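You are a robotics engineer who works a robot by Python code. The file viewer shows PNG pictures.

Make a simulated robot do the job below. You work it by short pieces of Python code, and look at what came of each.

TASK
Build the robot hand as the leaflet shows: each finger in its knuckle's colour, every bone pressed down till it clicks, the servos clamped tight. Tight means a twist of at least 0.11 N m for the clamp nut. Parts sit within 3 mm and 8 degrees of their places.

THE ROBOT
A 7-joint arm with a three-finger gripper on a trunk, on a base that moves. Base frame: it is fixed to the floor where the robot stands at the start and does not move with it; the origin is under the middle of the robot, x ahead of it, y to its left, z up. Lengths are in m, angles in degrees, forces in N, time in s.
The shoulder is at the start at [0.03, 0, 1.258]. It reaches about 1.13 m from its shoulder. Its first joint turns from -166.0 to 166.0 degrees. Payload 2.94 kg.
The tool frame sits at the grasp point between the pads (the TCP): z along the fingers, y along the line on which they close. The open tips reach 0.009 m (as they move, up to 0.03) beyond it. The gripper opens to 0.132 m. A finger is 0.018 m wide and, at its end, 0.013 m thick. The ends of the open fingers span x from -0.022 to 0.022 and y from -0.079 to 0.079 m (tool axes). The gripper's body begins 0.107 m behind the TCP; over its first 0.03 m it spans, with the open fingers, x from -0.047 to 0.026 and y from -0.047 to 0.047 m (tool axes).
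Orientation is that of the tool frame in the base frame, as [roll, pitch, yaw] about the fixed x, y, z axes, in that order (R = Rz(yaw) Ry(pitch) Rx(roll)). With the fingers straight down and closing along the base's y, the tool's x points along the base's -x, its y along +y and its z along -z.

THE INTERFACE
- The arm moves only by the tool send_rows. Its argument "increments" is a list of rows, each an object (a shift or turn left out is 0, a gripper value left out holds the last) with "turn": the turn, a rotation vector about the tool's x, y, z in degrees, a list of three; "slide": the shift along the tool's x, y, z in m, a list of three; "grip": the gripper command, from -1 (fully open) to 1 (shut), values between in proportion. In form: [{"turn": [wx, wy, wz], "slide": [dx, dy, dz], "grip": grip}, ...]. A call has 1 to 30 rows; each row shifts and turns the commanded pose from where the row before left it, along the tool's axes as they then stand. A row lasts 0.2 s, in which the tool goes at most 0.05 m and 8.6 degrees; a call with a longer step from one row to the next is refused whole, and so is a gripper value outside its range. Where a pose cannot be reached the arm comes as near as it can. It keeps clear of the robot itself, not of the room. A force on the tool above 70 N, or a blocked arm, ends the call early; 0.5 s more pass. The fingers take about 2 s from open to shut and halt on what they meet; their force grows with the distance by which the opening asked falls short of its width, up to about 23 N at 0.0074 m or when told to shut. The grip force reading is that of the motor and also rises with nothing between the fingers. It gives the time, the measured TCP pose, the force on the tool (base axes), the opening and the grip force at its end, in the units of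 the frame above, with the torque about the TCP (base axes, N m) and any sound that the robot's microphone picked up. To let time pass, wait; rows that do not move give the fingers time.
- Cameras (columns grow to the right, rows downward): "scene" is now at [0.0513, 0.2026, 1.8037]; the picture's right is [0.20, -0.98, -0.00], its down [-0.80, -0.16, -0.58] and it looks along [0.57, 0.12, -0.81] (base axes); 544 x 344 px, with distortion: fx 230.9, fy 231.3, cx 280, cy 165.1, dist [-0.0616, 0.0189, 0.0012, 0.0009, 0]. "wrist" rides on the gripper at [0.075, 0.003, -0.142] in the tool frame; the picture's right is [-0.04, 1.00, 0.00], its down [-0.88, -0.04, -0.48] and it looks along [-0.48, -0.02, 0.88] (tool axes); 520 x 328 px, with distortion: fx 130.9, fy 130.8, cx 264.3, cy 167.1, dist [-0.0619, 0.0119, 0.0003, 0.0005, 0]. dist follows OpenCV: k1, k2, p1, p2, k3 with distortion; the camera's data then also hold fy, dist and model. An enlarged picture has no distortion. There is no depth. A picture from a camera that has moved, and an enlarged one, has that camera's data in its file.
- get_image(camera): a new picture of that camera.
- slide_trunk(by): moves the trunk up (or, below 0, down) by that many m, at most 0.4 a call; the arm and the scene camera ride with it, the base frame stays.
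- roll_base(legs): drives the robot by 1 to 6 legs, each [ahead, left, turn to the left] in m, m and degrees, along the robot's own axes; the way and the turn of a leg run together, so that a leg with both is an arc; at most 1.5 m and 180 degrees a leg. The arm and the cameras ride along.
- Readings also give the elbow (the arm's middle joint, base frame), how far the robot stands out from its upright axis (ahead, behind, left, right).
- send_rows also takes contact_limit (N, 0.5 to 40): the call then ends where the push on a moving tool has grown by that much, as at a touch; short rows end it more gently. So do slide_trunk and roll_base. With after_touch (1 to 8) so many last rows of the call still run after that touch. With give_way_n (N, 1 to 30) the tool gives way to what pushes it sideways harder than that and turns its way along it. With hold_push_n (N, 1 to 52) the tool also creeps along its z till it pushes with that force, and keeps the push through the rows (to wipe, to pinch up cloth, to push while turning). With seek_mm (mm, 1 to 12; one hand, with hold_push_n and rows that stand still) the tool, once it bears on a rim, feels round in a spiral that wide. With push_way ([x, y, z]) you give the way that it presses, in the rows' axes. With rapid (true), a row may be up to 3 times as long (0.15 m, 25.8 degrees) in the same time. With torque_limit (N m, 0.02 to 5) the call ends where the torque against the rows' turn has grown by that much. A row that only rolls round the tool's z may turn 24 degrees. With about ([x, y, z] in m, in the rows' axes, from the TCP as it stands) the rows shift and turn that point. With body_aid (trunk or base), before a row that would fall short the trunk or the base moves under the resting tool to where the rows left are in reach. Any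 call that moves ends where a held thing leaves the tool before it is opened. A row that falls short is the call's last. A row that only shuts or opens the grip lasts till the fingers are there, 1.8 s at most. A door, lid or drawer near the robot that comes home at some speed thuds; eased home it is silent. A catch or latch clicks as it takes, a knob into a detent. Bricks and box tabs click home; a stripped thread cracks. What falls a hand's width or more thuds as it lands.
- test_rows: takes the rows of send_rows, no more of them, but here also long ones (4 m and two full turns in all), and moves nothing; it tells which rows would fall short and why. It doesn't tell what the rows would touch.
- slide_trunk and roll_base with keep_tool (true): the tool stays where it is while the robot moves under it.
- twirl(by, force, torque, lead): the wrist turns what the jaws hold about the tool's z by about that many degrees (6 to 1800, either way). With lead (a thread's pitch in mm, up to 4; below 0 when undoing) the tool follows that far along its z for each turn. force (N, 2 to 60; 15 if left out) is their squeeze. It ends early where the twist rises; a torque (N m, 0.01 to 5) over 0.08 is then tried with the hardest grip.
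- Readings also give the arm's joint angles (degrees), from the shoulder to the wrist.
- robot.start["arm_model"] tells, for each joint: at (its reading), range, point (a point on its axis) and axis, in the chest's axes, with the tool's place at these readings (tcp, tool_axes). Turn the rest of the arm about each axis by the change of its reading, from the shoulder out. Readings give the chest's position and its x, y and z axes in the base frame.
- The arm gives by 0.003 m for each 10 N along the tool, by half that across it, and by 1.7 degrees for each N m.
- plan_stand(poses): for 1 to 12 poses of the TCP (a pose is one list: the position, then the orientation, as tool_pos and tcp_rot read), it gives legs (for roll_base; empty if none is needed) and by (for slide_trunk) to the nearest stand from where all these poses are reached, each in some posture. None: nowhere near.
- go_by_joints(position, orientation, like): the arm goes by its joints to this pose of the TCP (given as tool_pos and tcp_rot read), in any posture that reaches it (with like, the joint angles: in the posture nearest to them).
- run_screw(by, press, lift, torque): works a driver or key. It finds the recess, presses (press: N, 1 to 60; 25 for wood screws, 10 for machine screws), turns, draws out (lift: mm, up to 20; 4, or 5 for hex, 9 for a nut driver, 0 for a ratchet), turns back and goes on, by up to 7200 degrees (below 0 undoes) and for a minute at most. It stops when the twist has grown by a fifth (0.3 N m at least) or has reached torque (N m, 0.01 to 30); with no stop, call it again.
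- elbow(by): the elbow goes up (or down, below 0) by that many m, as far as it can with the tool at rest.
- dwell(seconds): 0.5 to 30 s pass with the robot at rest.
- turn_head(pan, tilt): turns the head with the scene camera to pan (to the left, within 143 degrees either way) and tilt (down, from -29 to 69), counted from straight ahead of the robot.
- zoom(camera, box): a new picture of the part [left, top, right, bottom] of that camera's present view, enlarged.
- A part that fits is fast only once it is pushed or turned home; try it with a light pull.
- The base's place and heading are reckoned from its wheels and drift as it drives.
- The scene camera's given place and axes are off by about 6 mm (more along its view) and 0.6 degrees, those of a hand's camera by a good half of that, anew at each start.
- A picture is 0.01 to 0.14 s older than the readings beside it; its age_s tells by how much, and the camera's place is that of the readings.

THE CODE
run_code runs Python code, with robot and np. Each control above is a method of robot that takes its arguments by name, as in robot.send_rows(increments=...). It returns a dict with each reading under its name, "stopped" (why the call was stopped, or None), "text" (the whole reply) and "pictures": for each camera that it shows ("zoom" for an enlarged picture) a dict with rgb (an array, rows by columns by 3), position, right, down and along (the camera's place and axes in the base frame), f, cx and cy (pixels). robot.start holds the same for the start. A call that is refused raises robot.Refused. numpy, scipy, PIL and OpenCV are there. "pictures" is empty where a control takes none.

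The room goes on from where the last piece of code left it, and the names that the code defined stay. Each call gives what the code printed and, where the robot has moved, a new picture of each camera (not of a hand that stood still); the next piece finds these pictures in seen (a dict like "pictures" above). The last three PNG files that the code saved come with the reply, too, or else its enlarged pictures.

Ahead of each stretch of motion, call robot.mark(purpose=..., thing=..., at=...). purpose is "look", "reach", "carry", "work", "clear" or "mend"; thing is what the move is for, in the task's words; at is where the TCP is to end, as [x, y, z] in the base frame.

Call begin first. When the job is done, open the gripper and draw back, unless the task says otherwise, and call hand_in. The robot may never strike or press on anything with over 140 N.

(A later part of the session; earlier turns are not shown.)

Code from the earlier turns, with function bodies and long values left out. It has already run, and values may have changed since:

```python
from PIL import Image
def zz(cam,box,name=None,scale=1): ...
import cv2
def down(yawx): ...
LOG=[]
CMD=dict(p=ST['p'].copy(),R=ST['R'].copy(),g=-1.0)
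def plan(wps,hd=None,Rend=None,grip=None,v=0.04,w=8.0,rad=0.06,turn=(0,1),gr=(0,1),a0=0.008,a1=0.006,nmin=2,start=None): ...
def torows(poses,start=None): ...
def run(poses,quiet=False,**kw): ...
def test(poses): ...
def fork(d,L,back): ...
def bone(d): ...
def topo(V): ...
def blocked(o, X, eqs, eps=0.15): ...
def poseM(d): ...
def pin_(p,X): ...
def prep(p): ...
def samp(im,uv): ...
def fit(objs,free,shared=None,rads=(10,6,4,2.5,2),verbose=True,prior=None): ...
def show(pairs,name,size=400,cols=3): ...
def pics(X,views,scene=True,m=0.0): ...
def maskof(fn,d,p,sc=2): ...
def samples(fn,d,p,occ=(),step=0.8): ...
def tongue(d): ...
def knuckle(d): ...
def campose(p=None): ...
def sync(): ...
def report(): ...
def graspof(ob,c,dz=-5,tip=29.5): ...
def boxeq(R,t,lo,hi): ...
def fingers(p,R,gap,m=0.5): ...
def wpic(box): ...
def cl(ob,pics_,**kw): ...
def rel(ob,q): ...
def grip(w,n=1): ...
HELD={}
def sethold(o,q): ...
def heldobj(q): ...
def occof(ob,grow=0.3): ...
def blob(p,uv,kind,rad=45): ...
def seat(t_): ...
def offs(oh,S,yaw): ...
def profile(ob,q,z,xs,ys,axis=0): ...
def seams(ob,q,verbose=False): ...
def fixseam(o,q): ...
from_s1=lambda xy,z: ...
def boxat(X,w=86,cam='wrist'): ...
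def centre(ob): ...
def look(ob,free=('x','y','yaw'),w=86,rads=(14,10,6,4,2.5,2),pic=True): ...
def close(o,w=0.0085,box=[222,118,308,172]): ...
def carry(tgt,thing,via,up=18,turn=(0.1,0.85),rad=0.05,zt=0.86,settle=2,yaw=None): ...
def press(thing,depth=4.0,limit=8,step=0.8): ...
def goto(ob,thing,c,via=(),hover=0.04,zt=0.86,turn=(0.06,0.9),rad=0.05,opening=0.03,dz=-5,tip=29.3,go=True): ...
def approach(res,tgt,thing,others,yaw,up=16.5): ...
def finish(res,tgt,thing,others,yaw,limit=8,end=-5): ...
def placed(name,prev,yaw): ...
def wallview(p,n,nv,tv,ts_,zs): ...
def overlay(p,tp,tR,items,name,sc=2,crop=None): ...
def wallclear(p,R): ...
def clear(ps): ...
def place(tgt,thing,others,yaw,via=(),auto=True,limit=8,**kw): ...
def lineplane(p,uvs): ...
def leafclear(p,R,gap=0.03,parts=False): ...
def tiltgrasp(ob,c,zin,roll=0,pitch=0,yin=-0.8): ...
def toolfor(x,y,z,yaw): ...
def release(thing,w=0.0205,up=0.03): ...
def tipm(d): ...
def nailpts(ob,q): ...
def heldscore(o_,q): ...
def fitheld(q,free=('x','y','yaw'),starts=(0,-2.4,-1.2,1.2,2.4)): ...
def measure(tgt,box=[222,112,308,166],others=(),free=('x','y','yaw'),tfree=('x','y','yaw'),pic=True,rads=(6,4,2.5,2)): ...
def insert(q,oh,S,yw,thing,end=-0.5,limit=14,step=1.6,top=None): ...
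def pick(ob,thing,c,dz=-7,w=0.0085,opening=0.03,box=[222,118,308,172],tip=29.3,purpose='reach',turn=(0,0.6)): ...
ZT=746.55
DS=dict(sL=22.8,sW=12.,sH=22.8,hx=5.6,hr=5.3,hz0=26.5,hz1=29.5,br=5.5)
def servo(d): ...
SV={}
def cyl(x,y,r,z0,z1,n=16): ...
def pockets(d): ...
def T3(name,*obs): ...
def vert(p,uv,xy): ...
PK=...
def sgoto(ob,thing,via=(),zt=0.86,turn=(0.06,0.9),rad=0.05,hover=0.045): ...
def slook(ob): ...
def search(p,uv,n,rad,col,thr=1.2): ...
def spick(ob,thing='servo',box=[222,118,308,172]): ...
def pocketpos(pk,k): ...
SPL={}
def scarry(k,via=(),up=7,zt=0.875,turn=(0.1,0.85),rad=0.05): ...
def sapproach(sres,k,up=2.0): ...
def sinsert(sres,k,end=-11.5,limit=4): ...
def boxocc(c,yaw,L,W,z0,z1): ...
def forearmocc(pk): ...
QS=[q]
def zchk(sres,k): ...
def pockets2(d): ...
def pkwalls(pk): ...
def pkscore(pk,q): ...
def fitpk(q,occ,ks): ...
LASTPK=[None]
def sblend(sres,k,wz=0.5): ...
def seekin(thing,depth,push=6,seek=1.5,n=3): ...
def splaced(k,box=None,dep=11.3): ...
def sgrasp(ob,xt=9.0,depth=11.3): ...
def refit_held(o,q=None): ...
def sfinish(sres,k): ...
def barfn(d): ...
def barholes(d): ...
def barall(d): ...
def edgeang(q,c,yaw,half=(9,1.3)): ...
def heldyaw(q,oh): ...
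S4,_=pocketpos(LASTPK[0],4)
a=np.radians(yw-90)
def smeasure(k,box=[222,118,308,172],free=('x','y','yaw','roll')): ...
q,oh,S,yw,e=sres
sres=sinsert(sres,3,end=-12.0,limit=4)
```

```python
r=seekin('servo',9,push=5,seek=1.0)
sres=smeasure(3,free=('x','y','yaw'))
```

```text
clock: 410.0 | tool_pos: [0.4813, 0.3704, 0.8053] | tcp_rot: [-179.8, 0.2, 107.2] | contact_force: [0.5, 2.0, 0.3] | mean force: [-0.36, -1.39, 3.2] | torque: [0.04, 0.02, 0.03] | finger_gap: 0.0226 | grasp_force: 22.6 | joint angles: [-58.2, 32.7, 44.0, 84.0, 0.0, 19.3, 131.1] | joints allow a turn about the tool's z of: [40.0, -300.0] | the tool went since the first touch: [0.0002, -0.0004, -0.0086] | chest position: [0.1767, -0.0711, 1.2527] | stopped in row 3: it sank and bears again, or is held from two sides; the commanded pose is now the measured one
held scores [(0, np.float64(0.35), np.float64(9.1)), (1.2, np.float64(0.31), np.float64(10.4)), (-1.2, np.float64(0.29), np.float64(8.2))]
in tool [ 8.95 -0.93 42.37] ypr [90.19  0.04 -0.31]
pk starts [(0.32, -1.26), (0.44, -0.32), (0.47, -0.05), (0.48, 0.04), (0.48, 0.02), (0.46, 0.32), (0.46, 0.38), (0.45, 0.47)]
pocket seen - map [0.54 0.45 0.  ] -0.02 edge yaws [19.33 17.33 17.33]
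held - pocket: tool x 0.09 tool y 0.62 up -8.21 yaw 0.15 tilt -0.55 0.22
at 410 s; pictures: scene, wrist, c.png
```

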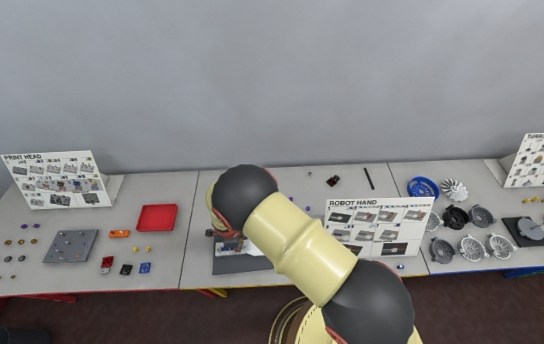

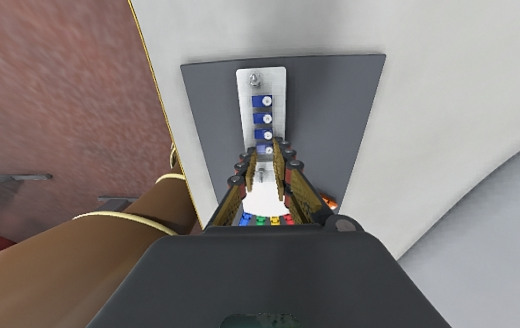

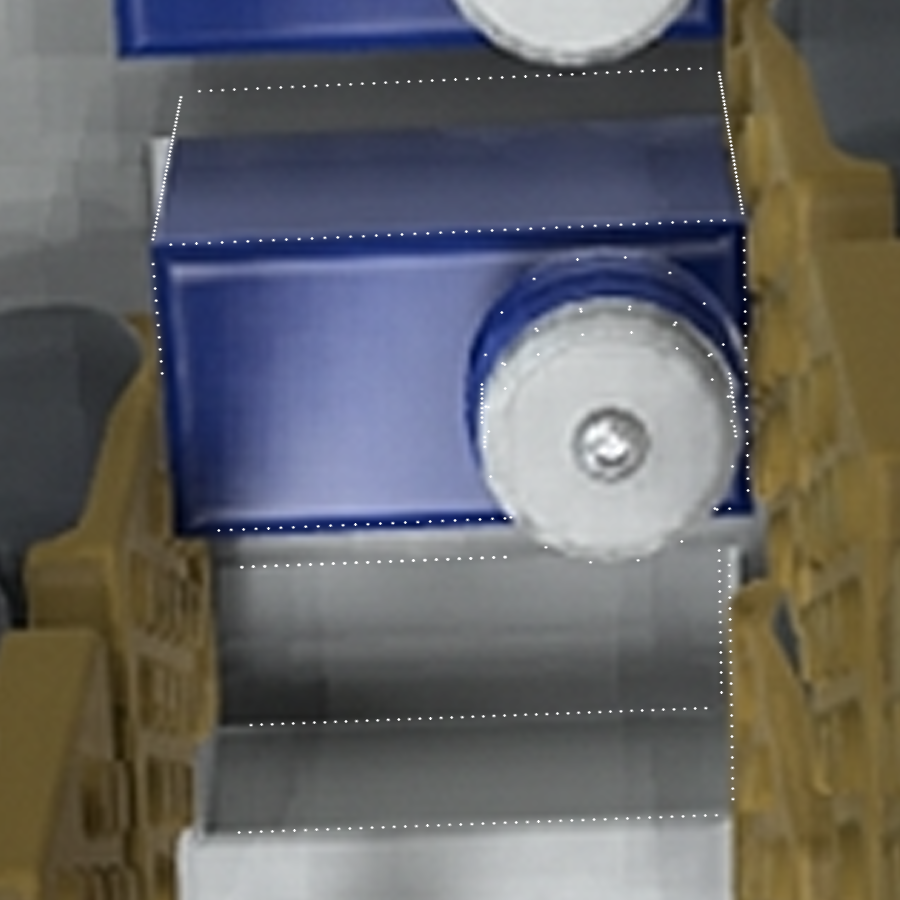

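```python
r=release('servo',w=0.030,up=0.038)
o,q=splaced(3)
ST_P={'palm':[],'elbow':[]}
ST_P['palm'].append(wpic(boxat([483.5,338.3,790])));ST_P['elbow'].append(wpic(boxat([448.7,453.2,790])))
Image.fromarray(np.vstack([ST_P[n][0]['rgb'][:327,:520].astype(np.uint8).repeat(2,0).repeat(2,1) for n in ST_P])).save('a.png')
```

```text
err mm [-2.8 -0.1 -1.8] deg [0.01 0.13 0.06]
released; force [0.4, 0.1, 0.6] gap 0.0299 []
pk starts [(0.59, -0.97), (0.59, -0.97), (0.59, -0.96), (0.79, 0.04), (0.79, 0.03), (0.79, 0.03), (0.62, 0.82), (0.62, 0.82)]
pk {'x': 471.44, 'y': 396.57, 'z': 773.0, 'yaw': -72.84}
3 servo - pocket (tool axes) [-0.66  0.33 11.3 ] 0.43 | z free [-0.09  0.34  9.12]
1 servo - pocket (tool axes) [ 0.08 -0.34 11.3 ] -0.0 | z free [ 0.28 -0.28  9.95]
2 servo - pocket (tool axes) [-0.19 -0.27 11.3 ] 0.24 | z free [ 0.21 -0.25  9.2 ]
at 412 s; pictures: scene, wrist, c.png, a.png
```

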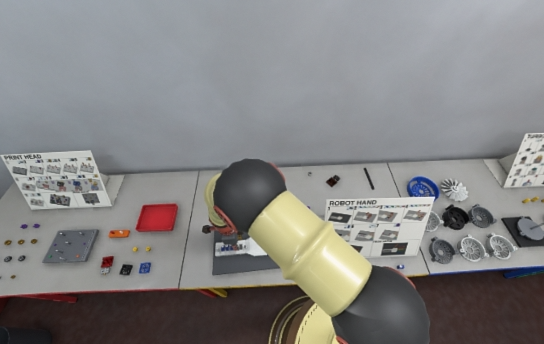

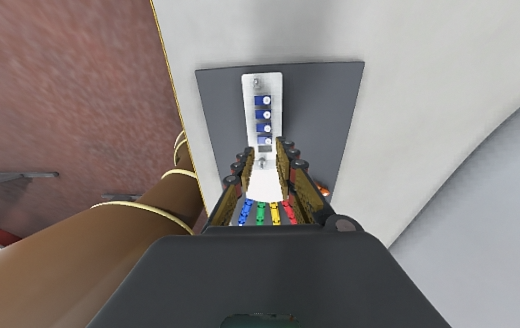

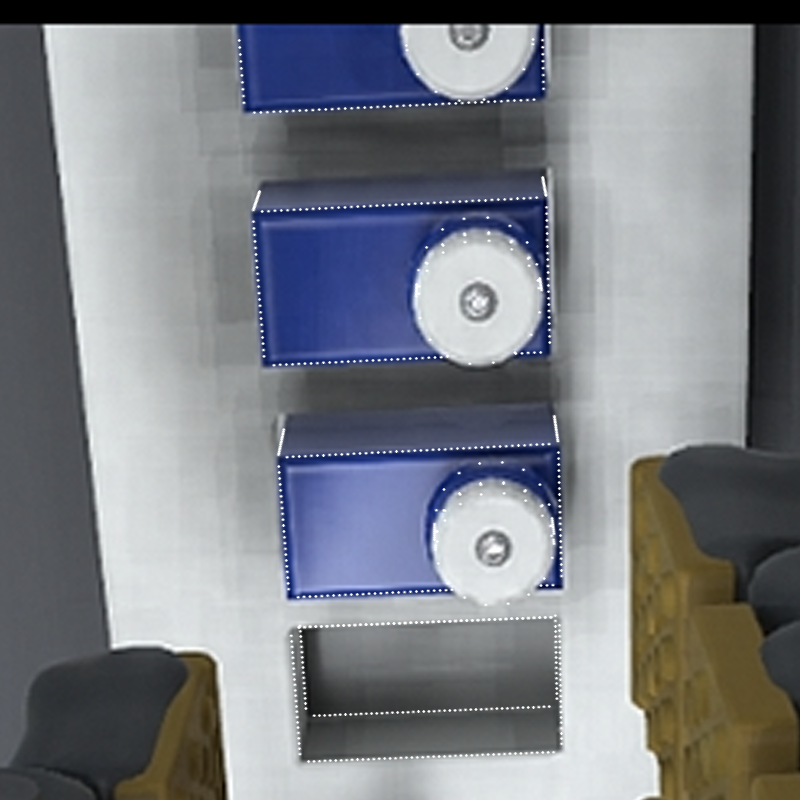

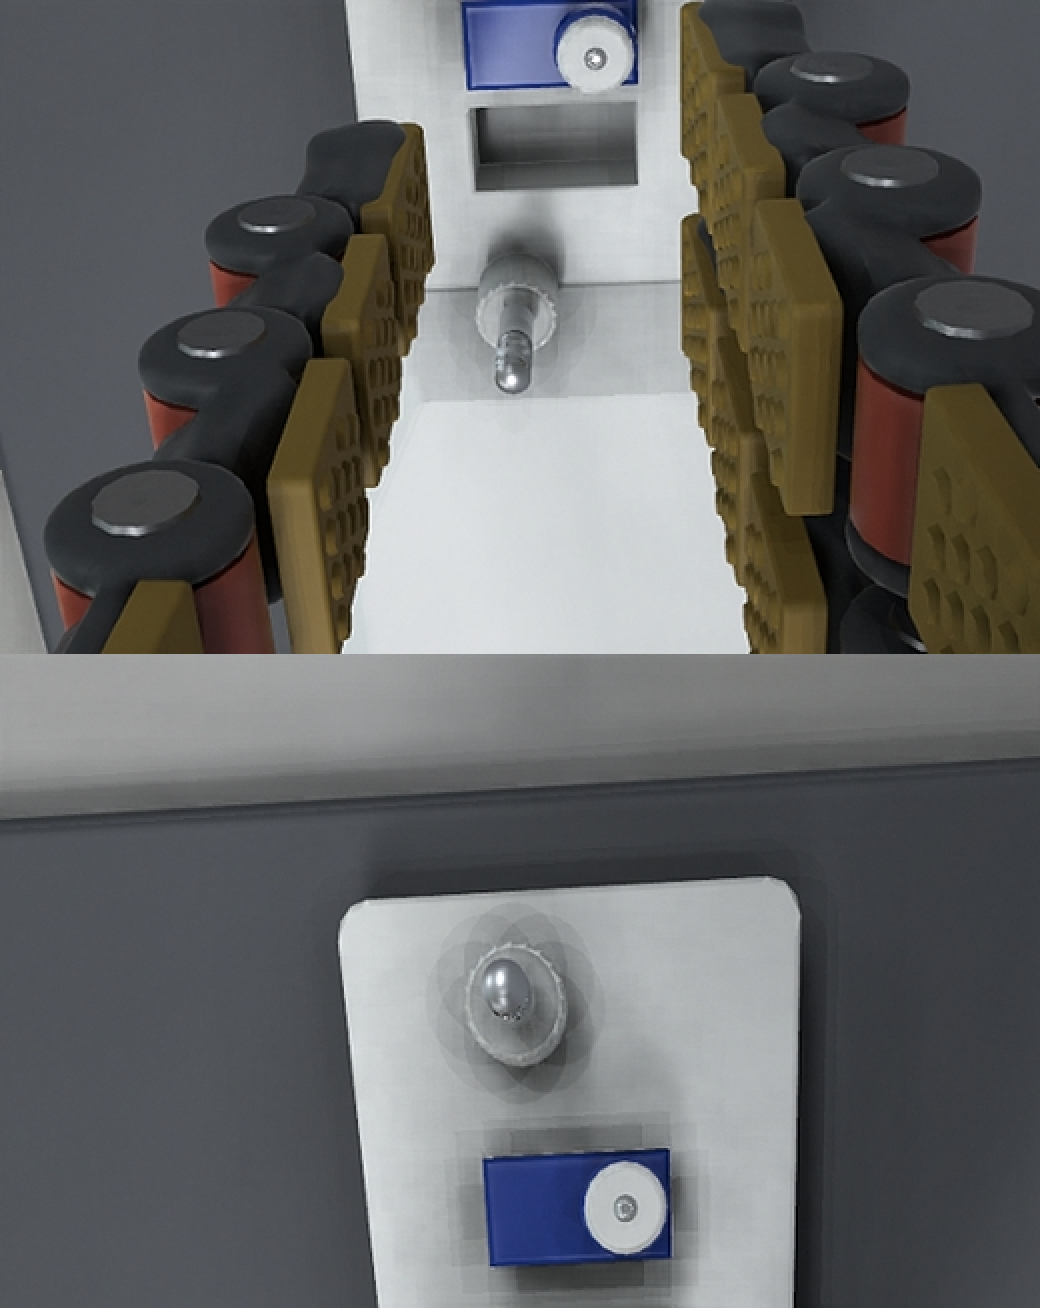

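```python
DT=dict(pr=6.2,pz=9.0,sr=2.4,sz=29.0,tl=3.5)
def studfn(d):
    a=np.radians(np.arange(0,360,15));ring=lambda r,z:np.stack([r*np.cos(a),r*np.sin(a),0*a+z],1)
    post=np.vstack([ring(d['pr'],0),ring(d['pr'],d['pz'])])
    return [post]
pkq=fitpk(q,occof(o,0.8),[4]);print(pkq['d'])
ims=[]
for n,X in(('palm',(483.5,338.3)),('elbow',(448.7,453.2))):
    qq=ST_P[n][0]
    for z in(773,782):
        s=np.arange(-20,20,0.08);a=np.radians(pkq['d']['yaw']);u=np.array([np.cos(a),np.sin(a),0]);v=np.array([-u[1],u[0],0])
        C=np.array([pkq['d']['x'],pkq['d']['y'],z])+u*(60 if n=='palm' else -60)-v*6.5
        Xg=C+s[:,None,None]*u+s[None,:,None]*v;uv=pin_(qq,Xg.reshape(-1,3)).reshape(len(s),len(s),2).astype(np.float32)
        im=cv2.remap(qq['rgb'].astype(np.uint8),uv[...,0],uv[...,1],cv2.INTER_CUBIC)
        for t in range(-20,21,5):
            k=int((t+20)/0.08);im[248:252,min(k,499)]=(255,0,0);im[min(k,499),248:252]=(255,0,0)
        cv2.circle(im,(250,250),int(6.2/0.08),(255,255,0),1,cv2.LINE_AA);ims.append(im)
Image.fromarray(np.vstack([np.hstack(ims[:2]),np.hstack(ims[2:])])).save('a.png')
```

```text
pk starts [(0.59, -0.97), (0.59, -0.97), (0.59, -0.96), (0.79, 0.04), (0.79, 0.03), (0.79, 0.03), (0.62, 0.82), (0.62, 0.82)]
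{'x': 471.4416006975839, 'y': 396.5747775401433, 'z': 773.0, 'yaw': -72.83701825631643}
at 412 s; pictures: a.png
```

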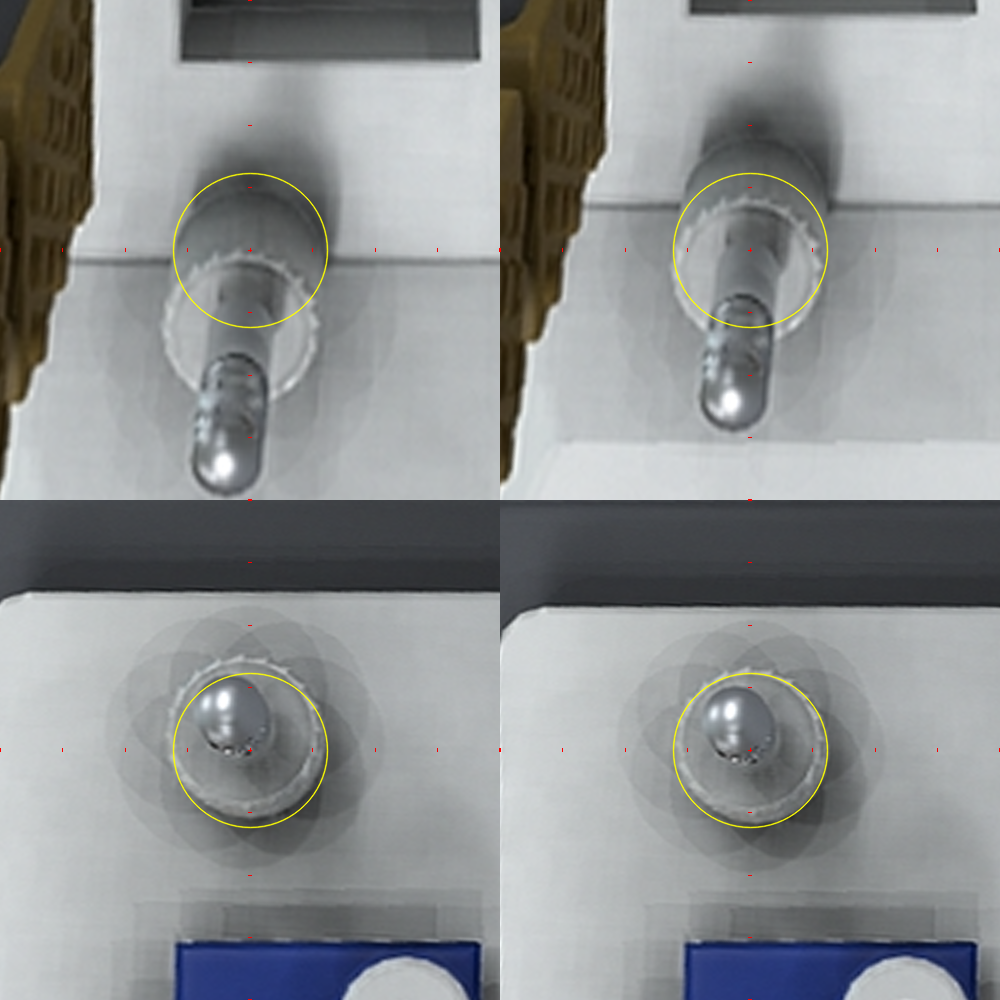

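```python
def sgrasp(ob,xt=8.1,depth=11.3):
    d=ob['d'];hd=(d['yaw']+90)%360;R=down(hd);top=np.array([d['x'],d['y'],ZT+DS['sH']])
    return (top-R@np.array([xt,-0.85,33-depth]))*0.001,hd
def spick(ob,thing='servo',box=[222,118,308,172],xt=8.1,zt=42.15,lo=7.0,hi=8.9):
    pg,hg=sgrasp(ob);p0,_=sync()
    ps=plan([pg+[0,0,0.03],pg],hd=hg,turn=(0,0.5),a1=0.003,rad=0.02)
    robot.mark(purpose='reach',thing=thing,at=[float(x) for x in pg])
    r=run(ps,quiet=True)
    if r['stopped']:return
    q=wpic(box);o=cl(ob,[q]);fit([o],['x','y','yaw'],rads=(14,10,6,4,2.5,2),verbose=False);tl,Rl=rel(o,q);print('before closing',tl.round(2),'force',r['contact_force'])
    if abs(tl[1])>4 or not lo<tl[0]<hi or abs(tl[2]-zt)>2.2:
        d_=np.array([tl[0]-xt,tl[1]+0.85,tl[2]-zt]);print('trim',d_)
        if np.abs(d_).max()>4.5:show([(o,q)],'c.png',size=600);return
        CMD.update(p=q['tp'].copy(),R=q['tR'].copy());r=run(plan([q['tp']+q['tR']@d_*0.001],Rend=q['tR'],a0=0.001,a1=0.001),quiet=True)
        q=wpic(box);o=cl(ob,[q]);fit([o],['x','y','yaw'],rads=(14,10,6,4,2.5,2),verbose=False);tl,Rl=rel(o,q);print('before closing',tl.round(2))
    grip(0.0145);q=wpic(box);o=cl(o,[q]);fit([o],['x','y','yaw'],rads=(14,10,6,4,2.5,2))
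    a=heldyaw(q,o);print(a);o['d']['yaw']=float(np.median(a));fit([o],['x','y'],rads=(2.5,2),verbose=False)
    sethold(o,q);show([(o,q)],'c.png',size=600)
    dz_=(tl[2]-HELD['tl'][2])/2;HELD['tl']=HELD['tl']+[-dz_*0.35,0,dz_];return o
r=sgoto(SV['E'],'servo',via=[[0.445,0.02,0.865]],zt=0.865,turn=(0.06,0.8),rad=0.15)
if r: SV['E']=slook(SV['E'])
```

```text
25 rows; ['every row is in reach']
clearance: leaflet 0.033 (row 24 of 25), wall 0.382
err mm [ 0.2 -1.6 -2.7] deg [ 0.33 -0.14 -0.2 ]
cam-derived [ 538.3 -320.2  832. ] hd 190.24 tilt [0.07 0.54] | err [ 0.71 -1.53 -1.65] [ 0.54 -0.06 -0.36]
0.62 {'x': 528.7034832634147, 'y': -320.91325747302386, 'z': 746.55, 'yaw': 100.85977317653258}
at 419 s; pictures: scene, wrist, c.png
```

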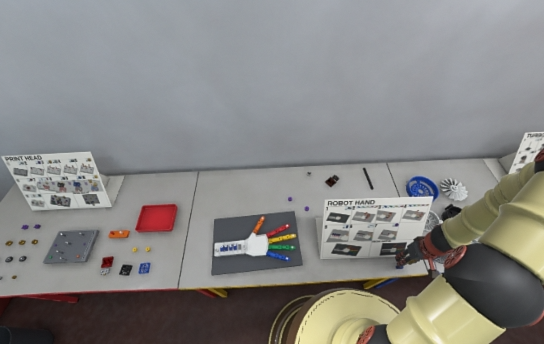

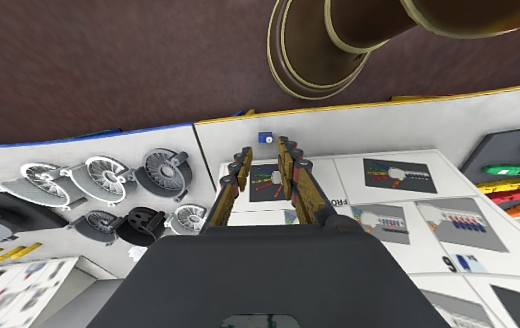

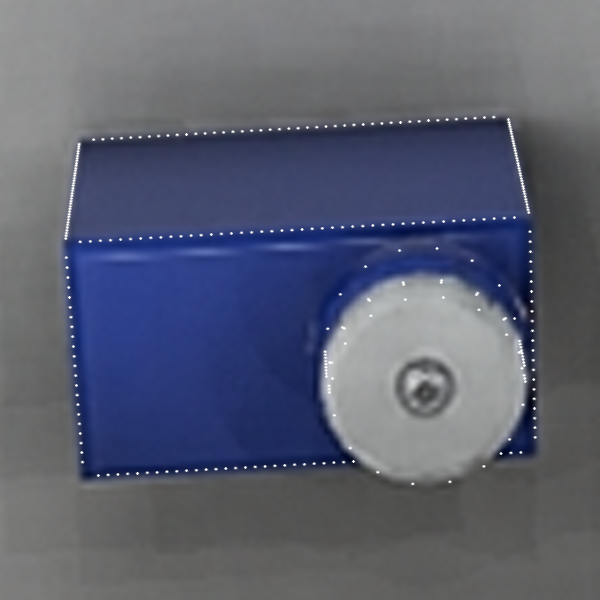

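```python
pg,hg=sgrasp(SV['E']);print(leafclear(pg,down(hg),0.036,True))
def rot180(p,name,sc=2):
    Image.fromarray(cv2.resize(p['rgb'].astype(np.uint8)[::-1,::-1],None,fx=sc,fy=sc,interpolation=cv2.INTER_CUBIC)).save(name)
rot180(zz('wrist',[345,150,450,205]),'a.png');rot180(zz('wrist',[405,190,520,262]),'b.png');rot180(zz('wrist',[335,195,425,252]),'c.png')
```

```text
{'f1': 0.035, 'f1b': 0.0647, 'f2': 0.0201, 'f2b': 0.0517, 'body': 0.084, 'back': 0.0679, 'cam': 0.1182, 'cyl': 0.0952, 'part': 0.0155}
at 419 s; pictures: a.png, b.png, c.png
```

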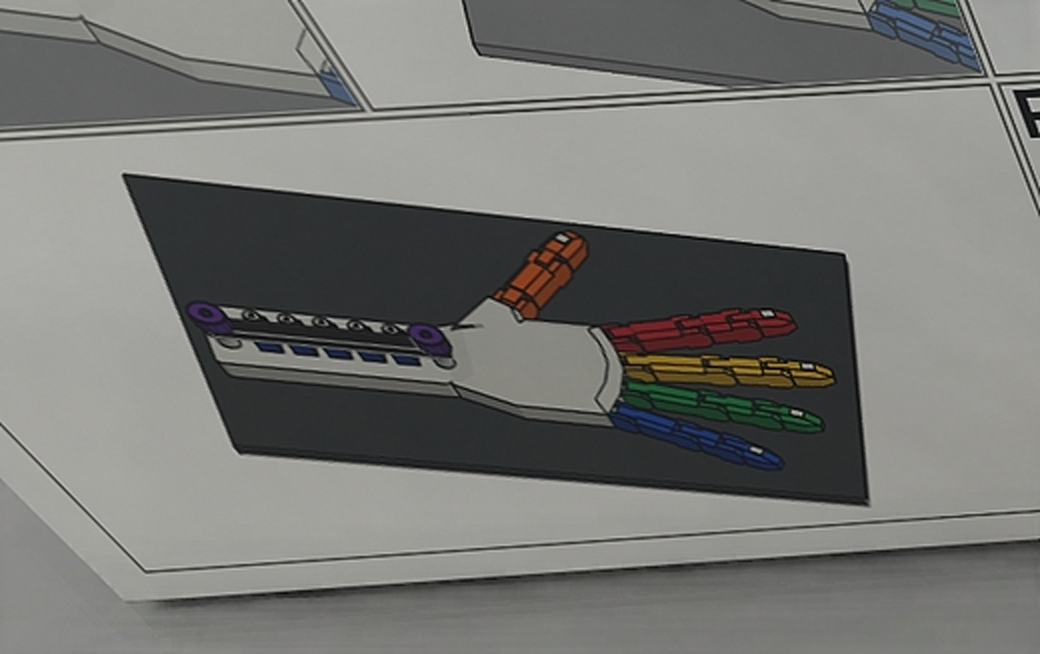

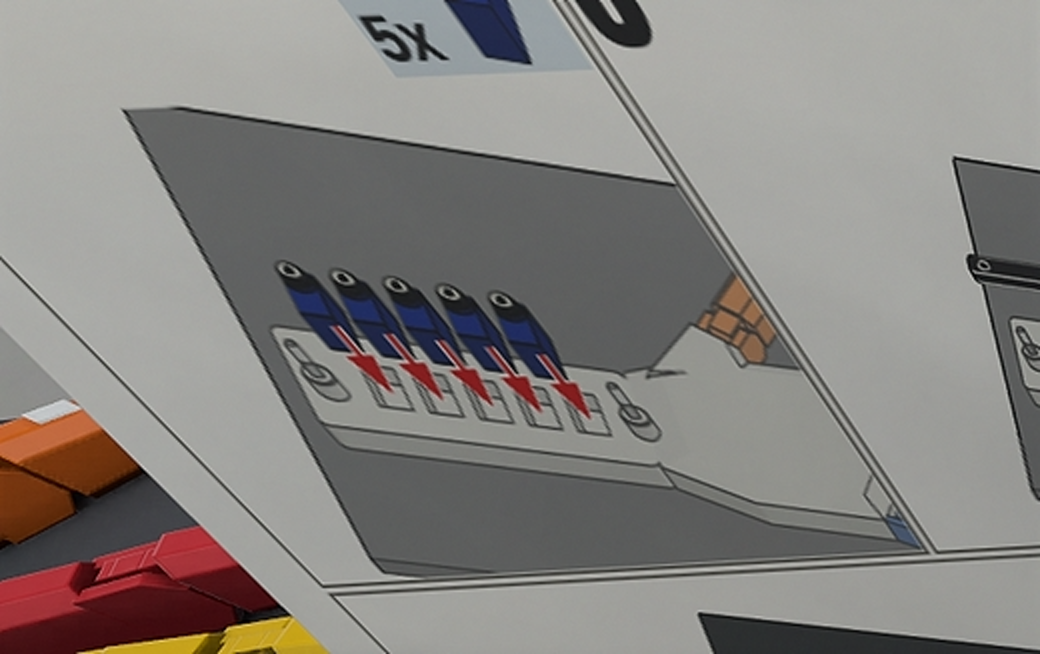

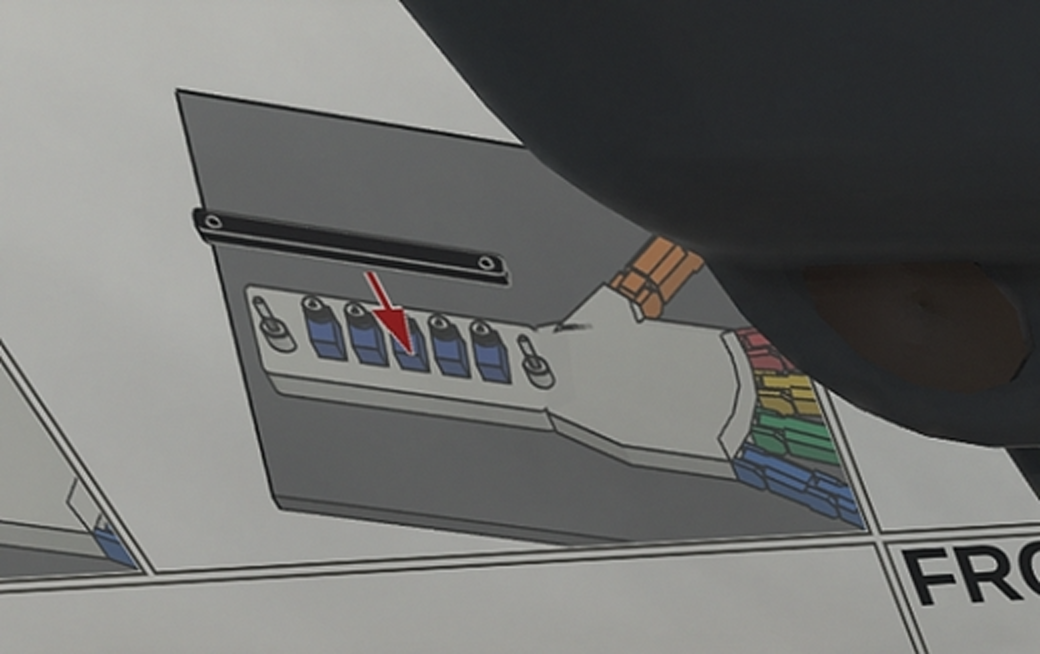

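```python
o=spick(SV['E'])
```

```text
err mm [-0.5  2.1 -2.1] deg [-0.29 -0.06  0.44]
before closing [ 6.12 -3.34 40.95] force [0.1, -0.5, 0.1]
trim [-1.9797 -2.4884 -1.2007]
err mm [ 0.7  0.9 -0.5] deg [-0.12 -0.09 -0.06]
before closing [ 9.   -1.05 41.5 ]
clock: 423.1 | tool_pos: [0.5376, -0.318, 0.788] | tcp_rot: [-179.8, -0.1, -168.7] | contact_force: [0.0, 0.2, 1.1] | mean force: [-0.08, -0.06, 0.24] | torque: [-0.04, 0.0, -0.02] | finger_gap: 0.0227 | grasp_force: 18.2 | joint angles: [35.5, 40.2, 27.7, 112.1, -138.6, 0.3, 91.8] | joints allow a turn about the tool's z of: [360.0, -290.0] | chest position: [0.1767, -0.0806, 1.2545]
n 211 of 245 med 0.47 inl 0.77
servoE {'x': 530.94, 'y': -321.4, 'z': 746.55, 'yaw': 101.57}
[np.float64(101.27), np.float64(101.07), np.float64(101.07)]
in tool [ 9.12 -0.86 41.03] ypr [89.77 -0.18 -0.08]
at 423 s; pictures: scene, wrist, c.png
```

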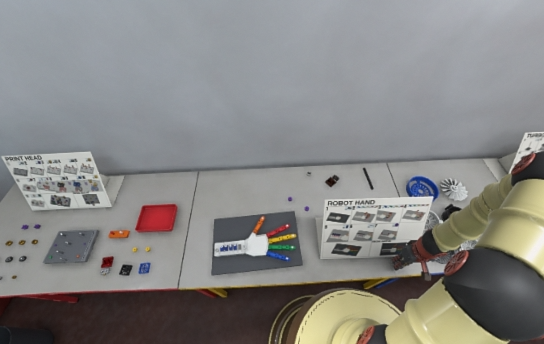

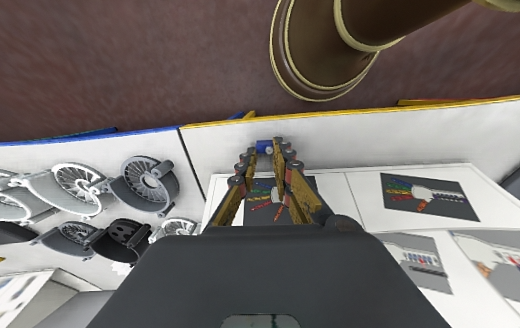

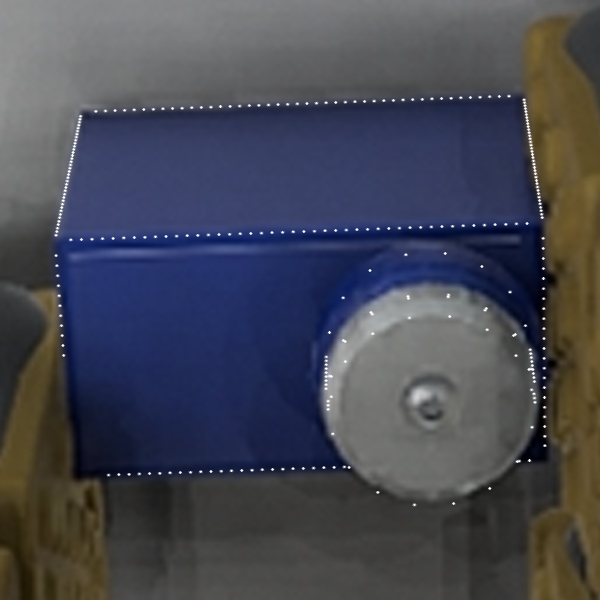

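```python
print([(j['range']) for j in robot.start['arm_model']['joints']] if 'joints' in robot.start['arm_model'] else robot.start['arm_model'])
S,yw=pocketpos(PK,4);pt,Rt=toolfor(S[0],S[1],S[2]+5,yw);pt=pt+Rt@np.array([0.0008,-0.0005,0]);p0,_=sync()
ps=plan([[p0[0]-0.005,p0[1],0.87],[0.445,0.02,0.87],[pt[0],pt[1],0.87],pt],Rend=Rt,turn=(0.15,0.85),rad=0.06,w=8.3,a1=0.003,v=0.035);ps+=[ps[-1]]*2
print(len(ps));test(ps);clear(ps)
print(robot.test_rows(increments=torows(ps[:30]))['text'])
```

```text
{'at': [39.12, 9.6, 32.28, 99.88, 0.1, 38.12, -39.19], 'range': [[-164.0, 164.0], [-84.0, 118.0], [-26.0, 95.0], [2.0, 147.0], [-164.0, 164.0], [-115.0, 115.0], [-172.0, 172.0]], 'point': [[0.0263, 0.0015, -0.1768], [0.0256, 0.0018, 0.0012], [0.0538, -0.0214, 0.2218], [0.1932, -0.1349, 0.3611], [0.2822, -0.2072, 0.2835], [0.4178, -0.3172, 0.0637], [0.4182, -0.3173, -0.0063]], 'axis': [[0.0035, -0.0014, -1.0], [0.6309, 0.7759, 0.0011], [0.6309, 0.7759, 0.0011], [0.6309, 0.7759, 0.0011], [0.483, -0.3916, -0.7832], [0.632, 0.775, 0.0022], [0.0058, -0.0019, -1.0]], 'slides': [False, False, False, False, False, False, False], 'tcp': [0.4193, -0.3177, -0.2043], 'tool_axes': [[-1.0, 0.0, -0.0058], [0.0, 1.0, -0.0019], [0.0058, -0.0019, -1.0]]}
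32
32 rows; ['every row is in reach']
clearance: leaflet 0.013 (row 0 of 32), wall 0.382
every row is in reach
at 423 s; pictures: scene, wrist
```

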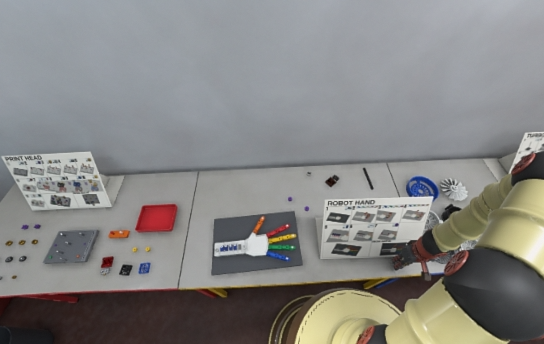

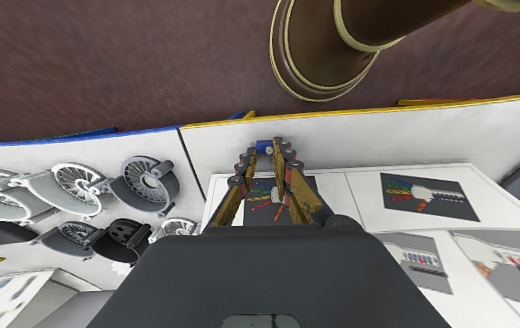

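```python
print(min(min(v for k,v in leafclear(p,R,0.024,True).items() if k!='part') for p,R,g in ps))
robot.mark(purpose='carry',thing='servo',at=[float(x) for x in pt])
r=run(ps);report()
sres=smeasure(4)
```

```text
0.0179
clock: 431.4 | tool_pos: [0.4849, 0.3522, 0.8183] | tcp_rot: [179.9, -0.1, 107.3] | contact_force: [0.9, -0.4, 0.4] | mean force: [-0.05, -0.39, -0.23] | torque: [0.01, 0.01, 0.02] | finger_gap: 0.0227 | grasp_force: 18.7 | joint angles: [-56.6, 58.6, -9.7, 119.8, 0.9, 10.8, 128.5] | joints allow a turn about the tool's z of: [40.0, -300.0] | chest position: [0.1764, -0.0733, 1.2532]
err mm [-1.7 -0.4 -1. ] deg [ 0.13 -0.07 -0.13]
cam-derived [486.9 352.3 818.7] hd 107.31 tilt [-0.05  0.12] | err [ 0.35 -0.27 -0.58] [ 0.12  0.05 -0.12]
held scores [(0, np.float64(0.43), np.float64(8.8)), (1.2, np.float64(0.43), np.float64(8.8)), (-1.2, np.float64(0.4), np.float64(9.0))]
in tool [ 8.86 -0.83 41.26] ypr [90.1  -0.18 -1.12]
pk starts [(0.63, -1.47), (0.63, -1.43), (0.65, -0.76), (0.63, -0.0), (0.63, 0.01), (0.63, -0.0), (0.6, 0.8), (0.6, 1.72)]
pocket seen - map [0.8  0.29 0.  ] -0.01 edge yaws [17.71 17.41 16.81]
held - pocket: tool x 0.30 tool y -1.05 up 4.45 yaw 0.22 tilt -0.99 -0.17
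at 431 s; pictures: scene, wrist, c.png
```

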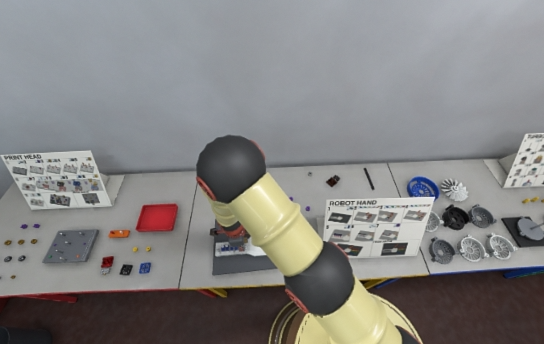

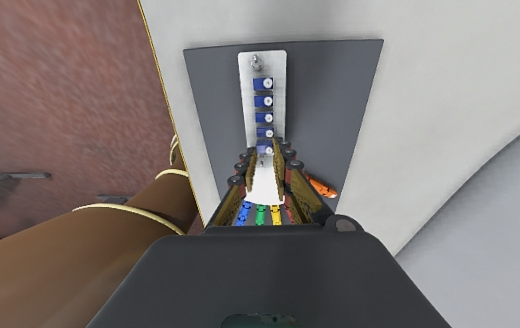

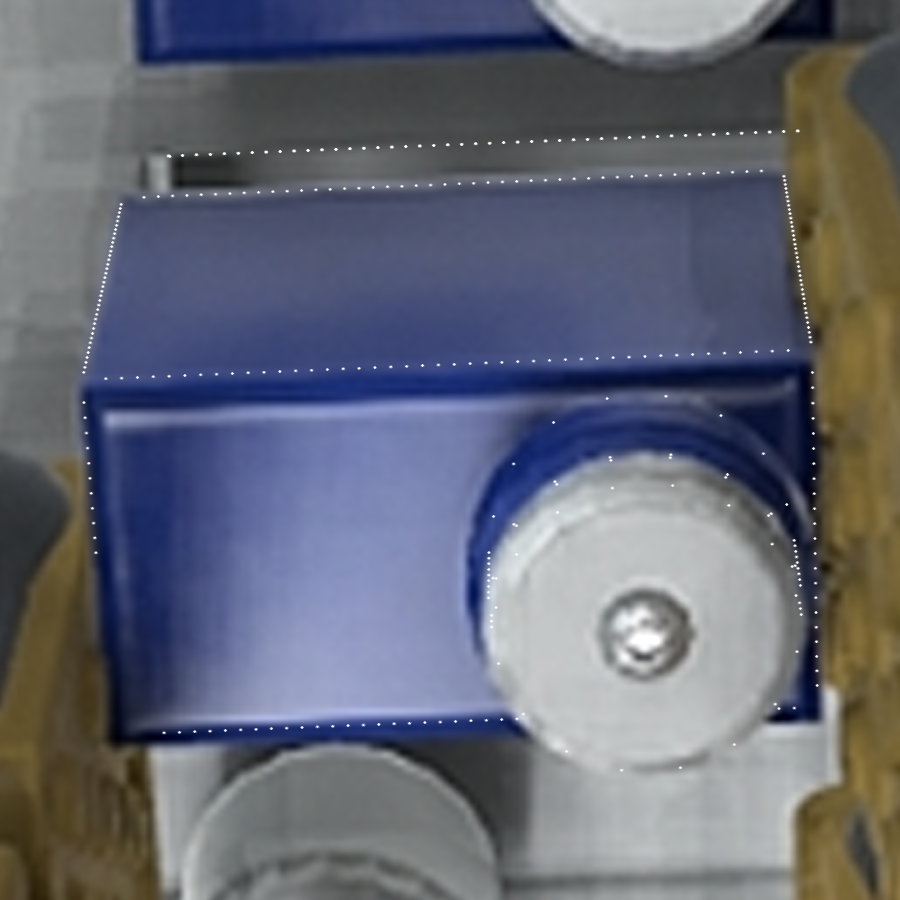

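```python
def landmarks(ks=(2,3),ref=None):
    q=wpic([222,96,308,150]);out=[]
    for j in ks:
        o2=cl(SPL[j],[q]);o2['occ']=[forearmocc(PK)];fit([o2],['x','y'],rads=(12,8,5,3,2.5,2),verbose=False);out.append(o2)
    return np.array([[o2['d']['x'],o2['d']['y']] for o2 in out])
L0=landmarks();S_0=sres[2].copy();print(L0)
sres=sapproach(sres,4,up=1.5)
L1=landmarks();q,oh,S,yw,e=sres;S1=S_0+np.r_[(L1-L0).mean(0),0];print(L1-L0,'by landmarks',((np.array([oh['d'][n] for n in'xyz'])-S1)@down(yw+90)).round(2))
```

```text
[[473.0124 397.1376]
 [479.3072 378.4698]]
err mm [-1.2  0.4  0. ] deg [-0.22  0.04  0.12]
force [-0.6, 0.5, 0.2]
held scores [(0, np.float64(0.45), np.float64(8.8)), (-1.2, np.float64(0.41), np.float64(8.9)), (1.2, np.float64(0.36), np.float64(8.7))]
in tool [ 8.84 -0.84 41.26] ypr [90.02 -0.18 -0.67]
pk starts [(0.64, -1.08), (0.65, -1.12), (0.67, -0.8), (0.74, 0.12), (0.74, 0.08), (0.74, 0.12), (0.74, 0.44), (0.71, 1.01)]
pocket seen - map [-0.67  1.97  0.  ] -0.09 edge yaws [17.49 17.39 17.09]
held - pocket: tool x -3.09 tool y -0.26 up 3.67 yaw 0.13 tilt -1.07 -0.0
[[-1.0492 -1.0416]
 [-0.8705 -1.2846]] by landmarks [-0.22  0.09 -3.67]
at 433 s; pictures: scene, wrist, c.png
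```

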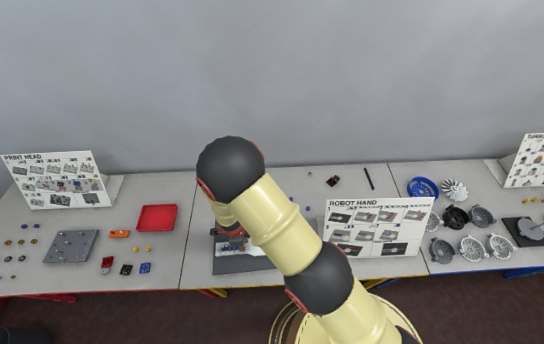

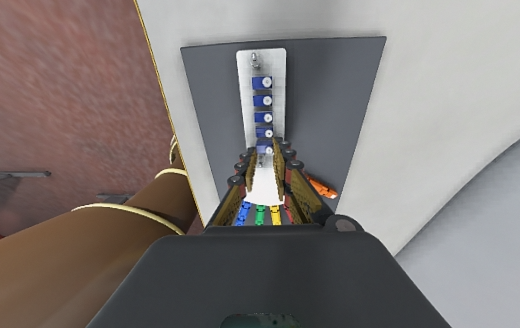

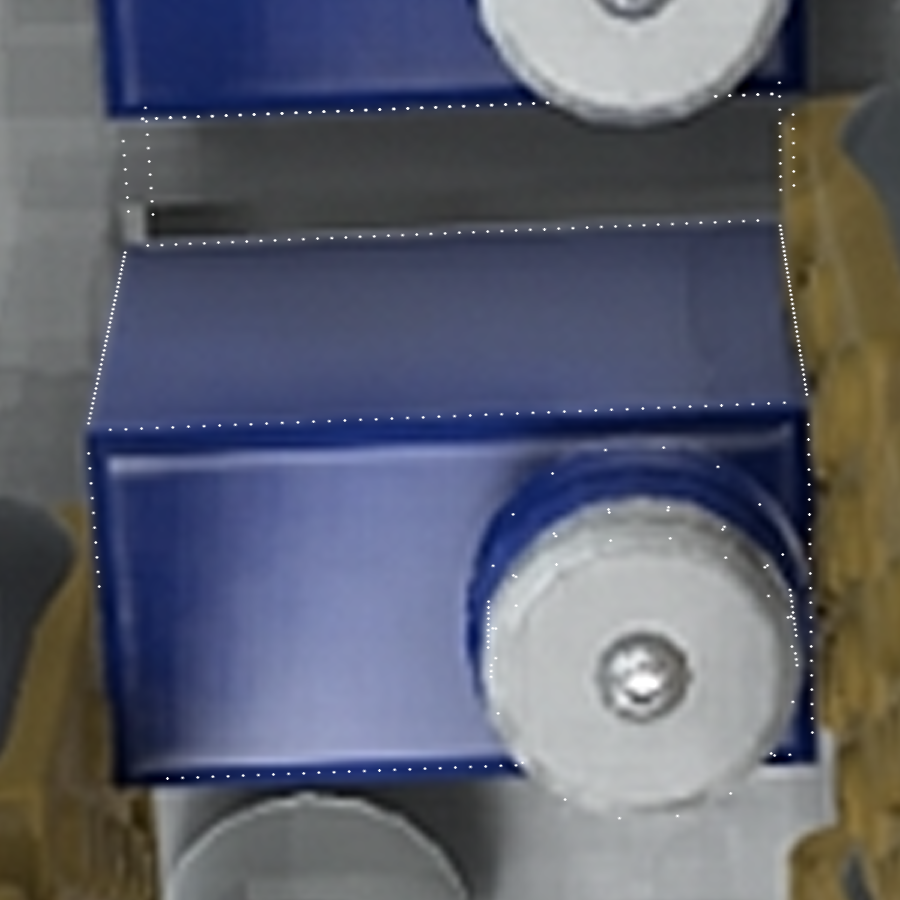

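```python
X=np.array([oh['d'][n] for n in'xyz']);e=np.array([0,0,3.0]);sres=(q,oh,X-e,oh['d']['yaw'],e)
def sinsert(sres,k,end=-11.5,limit=4):
    q,oh,S,yw,e=sres;top=e[2];p1,Rt=toolfor(S[0],S[1],S[2]+top,yw);CMD.update(p=q['tp'].copy(),R=q['tR'].copy())
    if np.linalg.norm(e[:2])<0.05:p1,Rt=q['tp'].copy(),q['tR'].copy()
    n=int(np.ceil((top-end)/1.3));ps=[(p1,Rt,CMD['g'])]*(2 if np.linalg.norm(e[:2])>0.5 else 0)+[(p1+[0,0,(end-top)*0.001*j/n],Rt,CMD['g']) for j in range(1,n+1)]
    robot.mark(purpose='carry',thing='servo',at=[float(x) for x in ps[-1][0]])
    return run(ps,contact_limit=limit)
z0=campose()[0][2]
r=sinsert(sres,4,end=-11.5,limit=4)
print('went down',(z0-campose()[0][2])*1000)
p=zz('wrist',[236,126,292,161],'a.png',2)
```

```text
clock: 433.5 | tool_pos: [0.4868, 0.3526, 0.8161] | tcp_rot: [-179.9, 0.2, 107.2] | contact_force: [-0.8, 0.7, 0.6] | torque: [0.02, 0.04, 0.0] | finger_gap: 0.0227 | grasp_force: 18.9 | joint angles: [-56.7, 59.0, -9.6, 119.2, -0.6, 11.4, 130.1] | joints allow a turn about the tool's z of: [40.0, -300.0] | chest position: [0.1763, -0.0733, 1.2532] | stopped in row 2: the force on the tool changed by as much as was asked; the commanded pose now lies on the row's line, as far along as the tool got
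STOPPED stopped in row 2: the force on the tool changed by as much as was asked; the commanded pose now lies on the row's line, as far along as the tool got
went down -0.17862351805320031
at 434 s; pictures: scene, wrist, a.png
```

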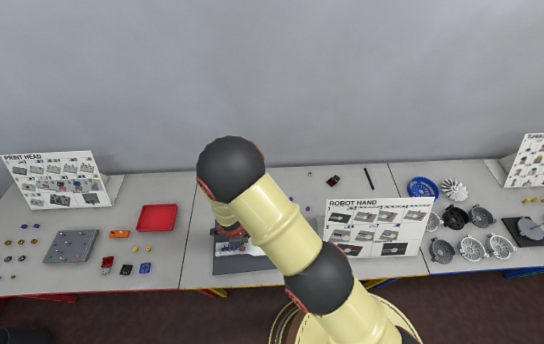

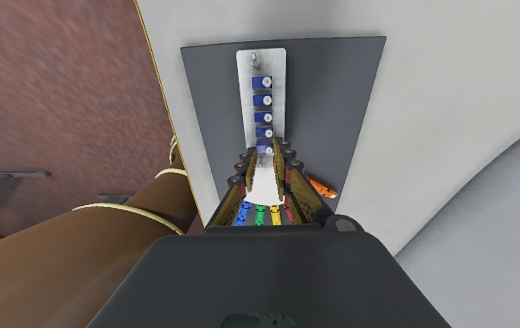

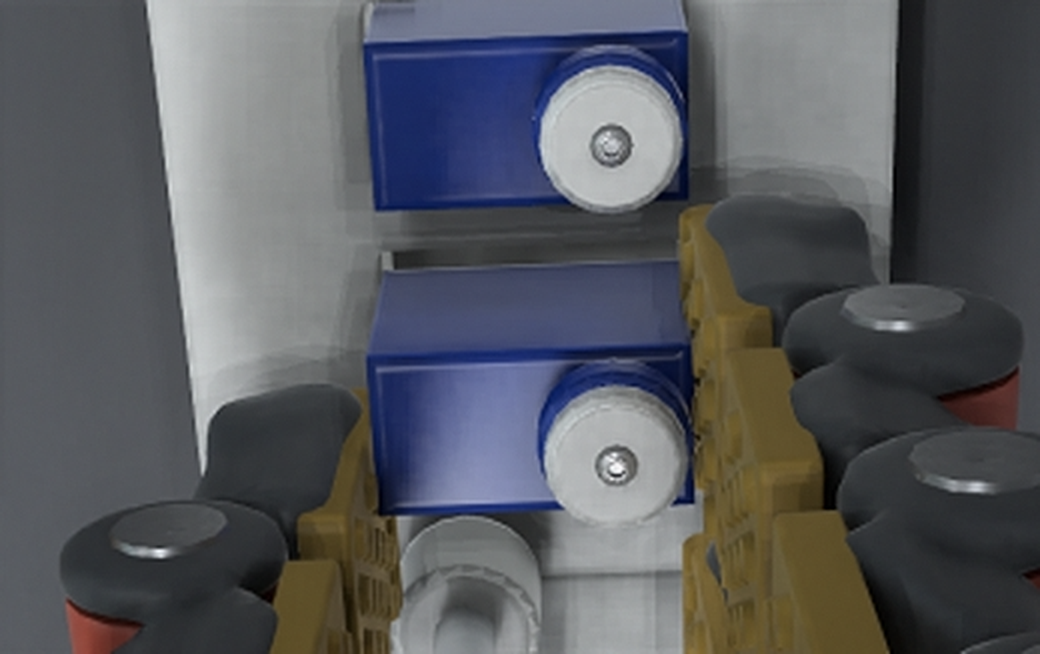

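```python
p=zz('wrist',[244,148,284,173],'a.png',2)
print(robot.dwell(seconds=0.5)['mean_force'] if False else '')
print([ (l['clock'],l['tool_pos'],l['contact_force']) for l in LOG[-4:]] if 'clock' in LOG[-1] else LOG[-1].keys())
# height from the forearm's outline + seated servos
def screws(q,ks,z=773-11.3+29.5):
    out=[]
    for j in ks:
        o2=cl(SPL[j],[q]);o2['occ']=[forearmocc(PK)];fit([o2],['x','y'],rads=(12,8,5,3,2.5,2),verbose=False);fit([o2],['x','y','yaw'],rads=(2.5,2),verbose=False);out.append([o2['d']['x'],o2['d']['y']])
    return np.array(out)
qa=wpic([222,70,308,124]);qb=wpic([222,96,308,150])
Lh=np.vstack([screws(qa,[0,1]),screws(qb,[2,3])]);print(Lh,np.linalg.norm(np.diff(Lh,axis=0),axis=1))
Lr=np.vstack([screws(ST_P['elbow'][0],[0]),screws(QS[-1],[1,2,3])]);print(Lr,np.linalg.norm(np.diff(Lr,axis=0),axis=1))
print(qa['position'],QS[-1]['position'])
```

```text
[(427.8, [0.4536, 0.0944, 0.8699], [0.3, -0.2, -0.3]), (431.4, [0.4849, 0.3522, 0.8183], [0.9, -0.4, 0.4]), (432.5, [0.4867, 0.3528, 0.8158], [-0.6, 0.5, 0.2]), (433.5, [0.4868, 0.3526, 0.8161], [-0.8, 0.7, 0.6])]
[[461.0174 433.5729]
 [465.9747 415.1168]
 [471.9263 396.0262]
 [478.3821 377.1247]] [19.1102 19.9968 19.9736]
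[[460.0463 433.3876]
 [465.4262 414.8923]
 [471.2418 396.3119]
 [477.6206 377.6743]] [19.2618 19.4693 19.699 ]
[0.4687 0.4214 0.9618] [0.4631 0.4404 0.9877]
at 434 s; pictures: a.png
```

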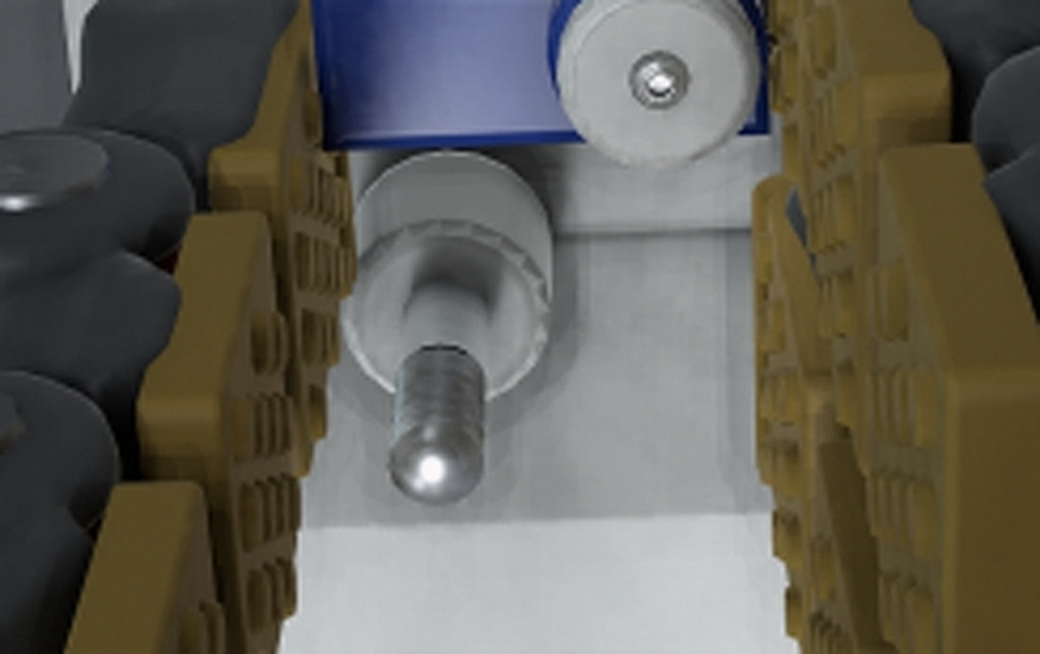

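```python
p0,R0=sync();p1=p0+R0@np.array([0.00085,0.0001,-0.0005])
robot.mark(purpose='carry',thing='servo',at=[float(x) for x in p1-[0,0,0.009]])
r=run([(p1,R0,CMD['g'])]*2,quiet=True)
qb=wpic([222,96,308,150]);L2=screws(qb,[2,3]);tp,tR=qb['tp'],qb['tR']
print('moved (tool axes)',(((tp-p0)*1000-np.r_[(L2-Lh[2:]).mean(0),0])@R0).round(2),r['tool_pos'])
p=zz('wrist',[236,126,292,161],'a.png',2)
```

```text
err mm [-1.3  1.2 -1.8] deg [ 0.23 -0.11 -0.01]
moved (tool axes) [0.78 0.04 1.44] [0.4858, 0.3532, 0.8169]
at 434 s; pictures: scene, wrist, a.png
```

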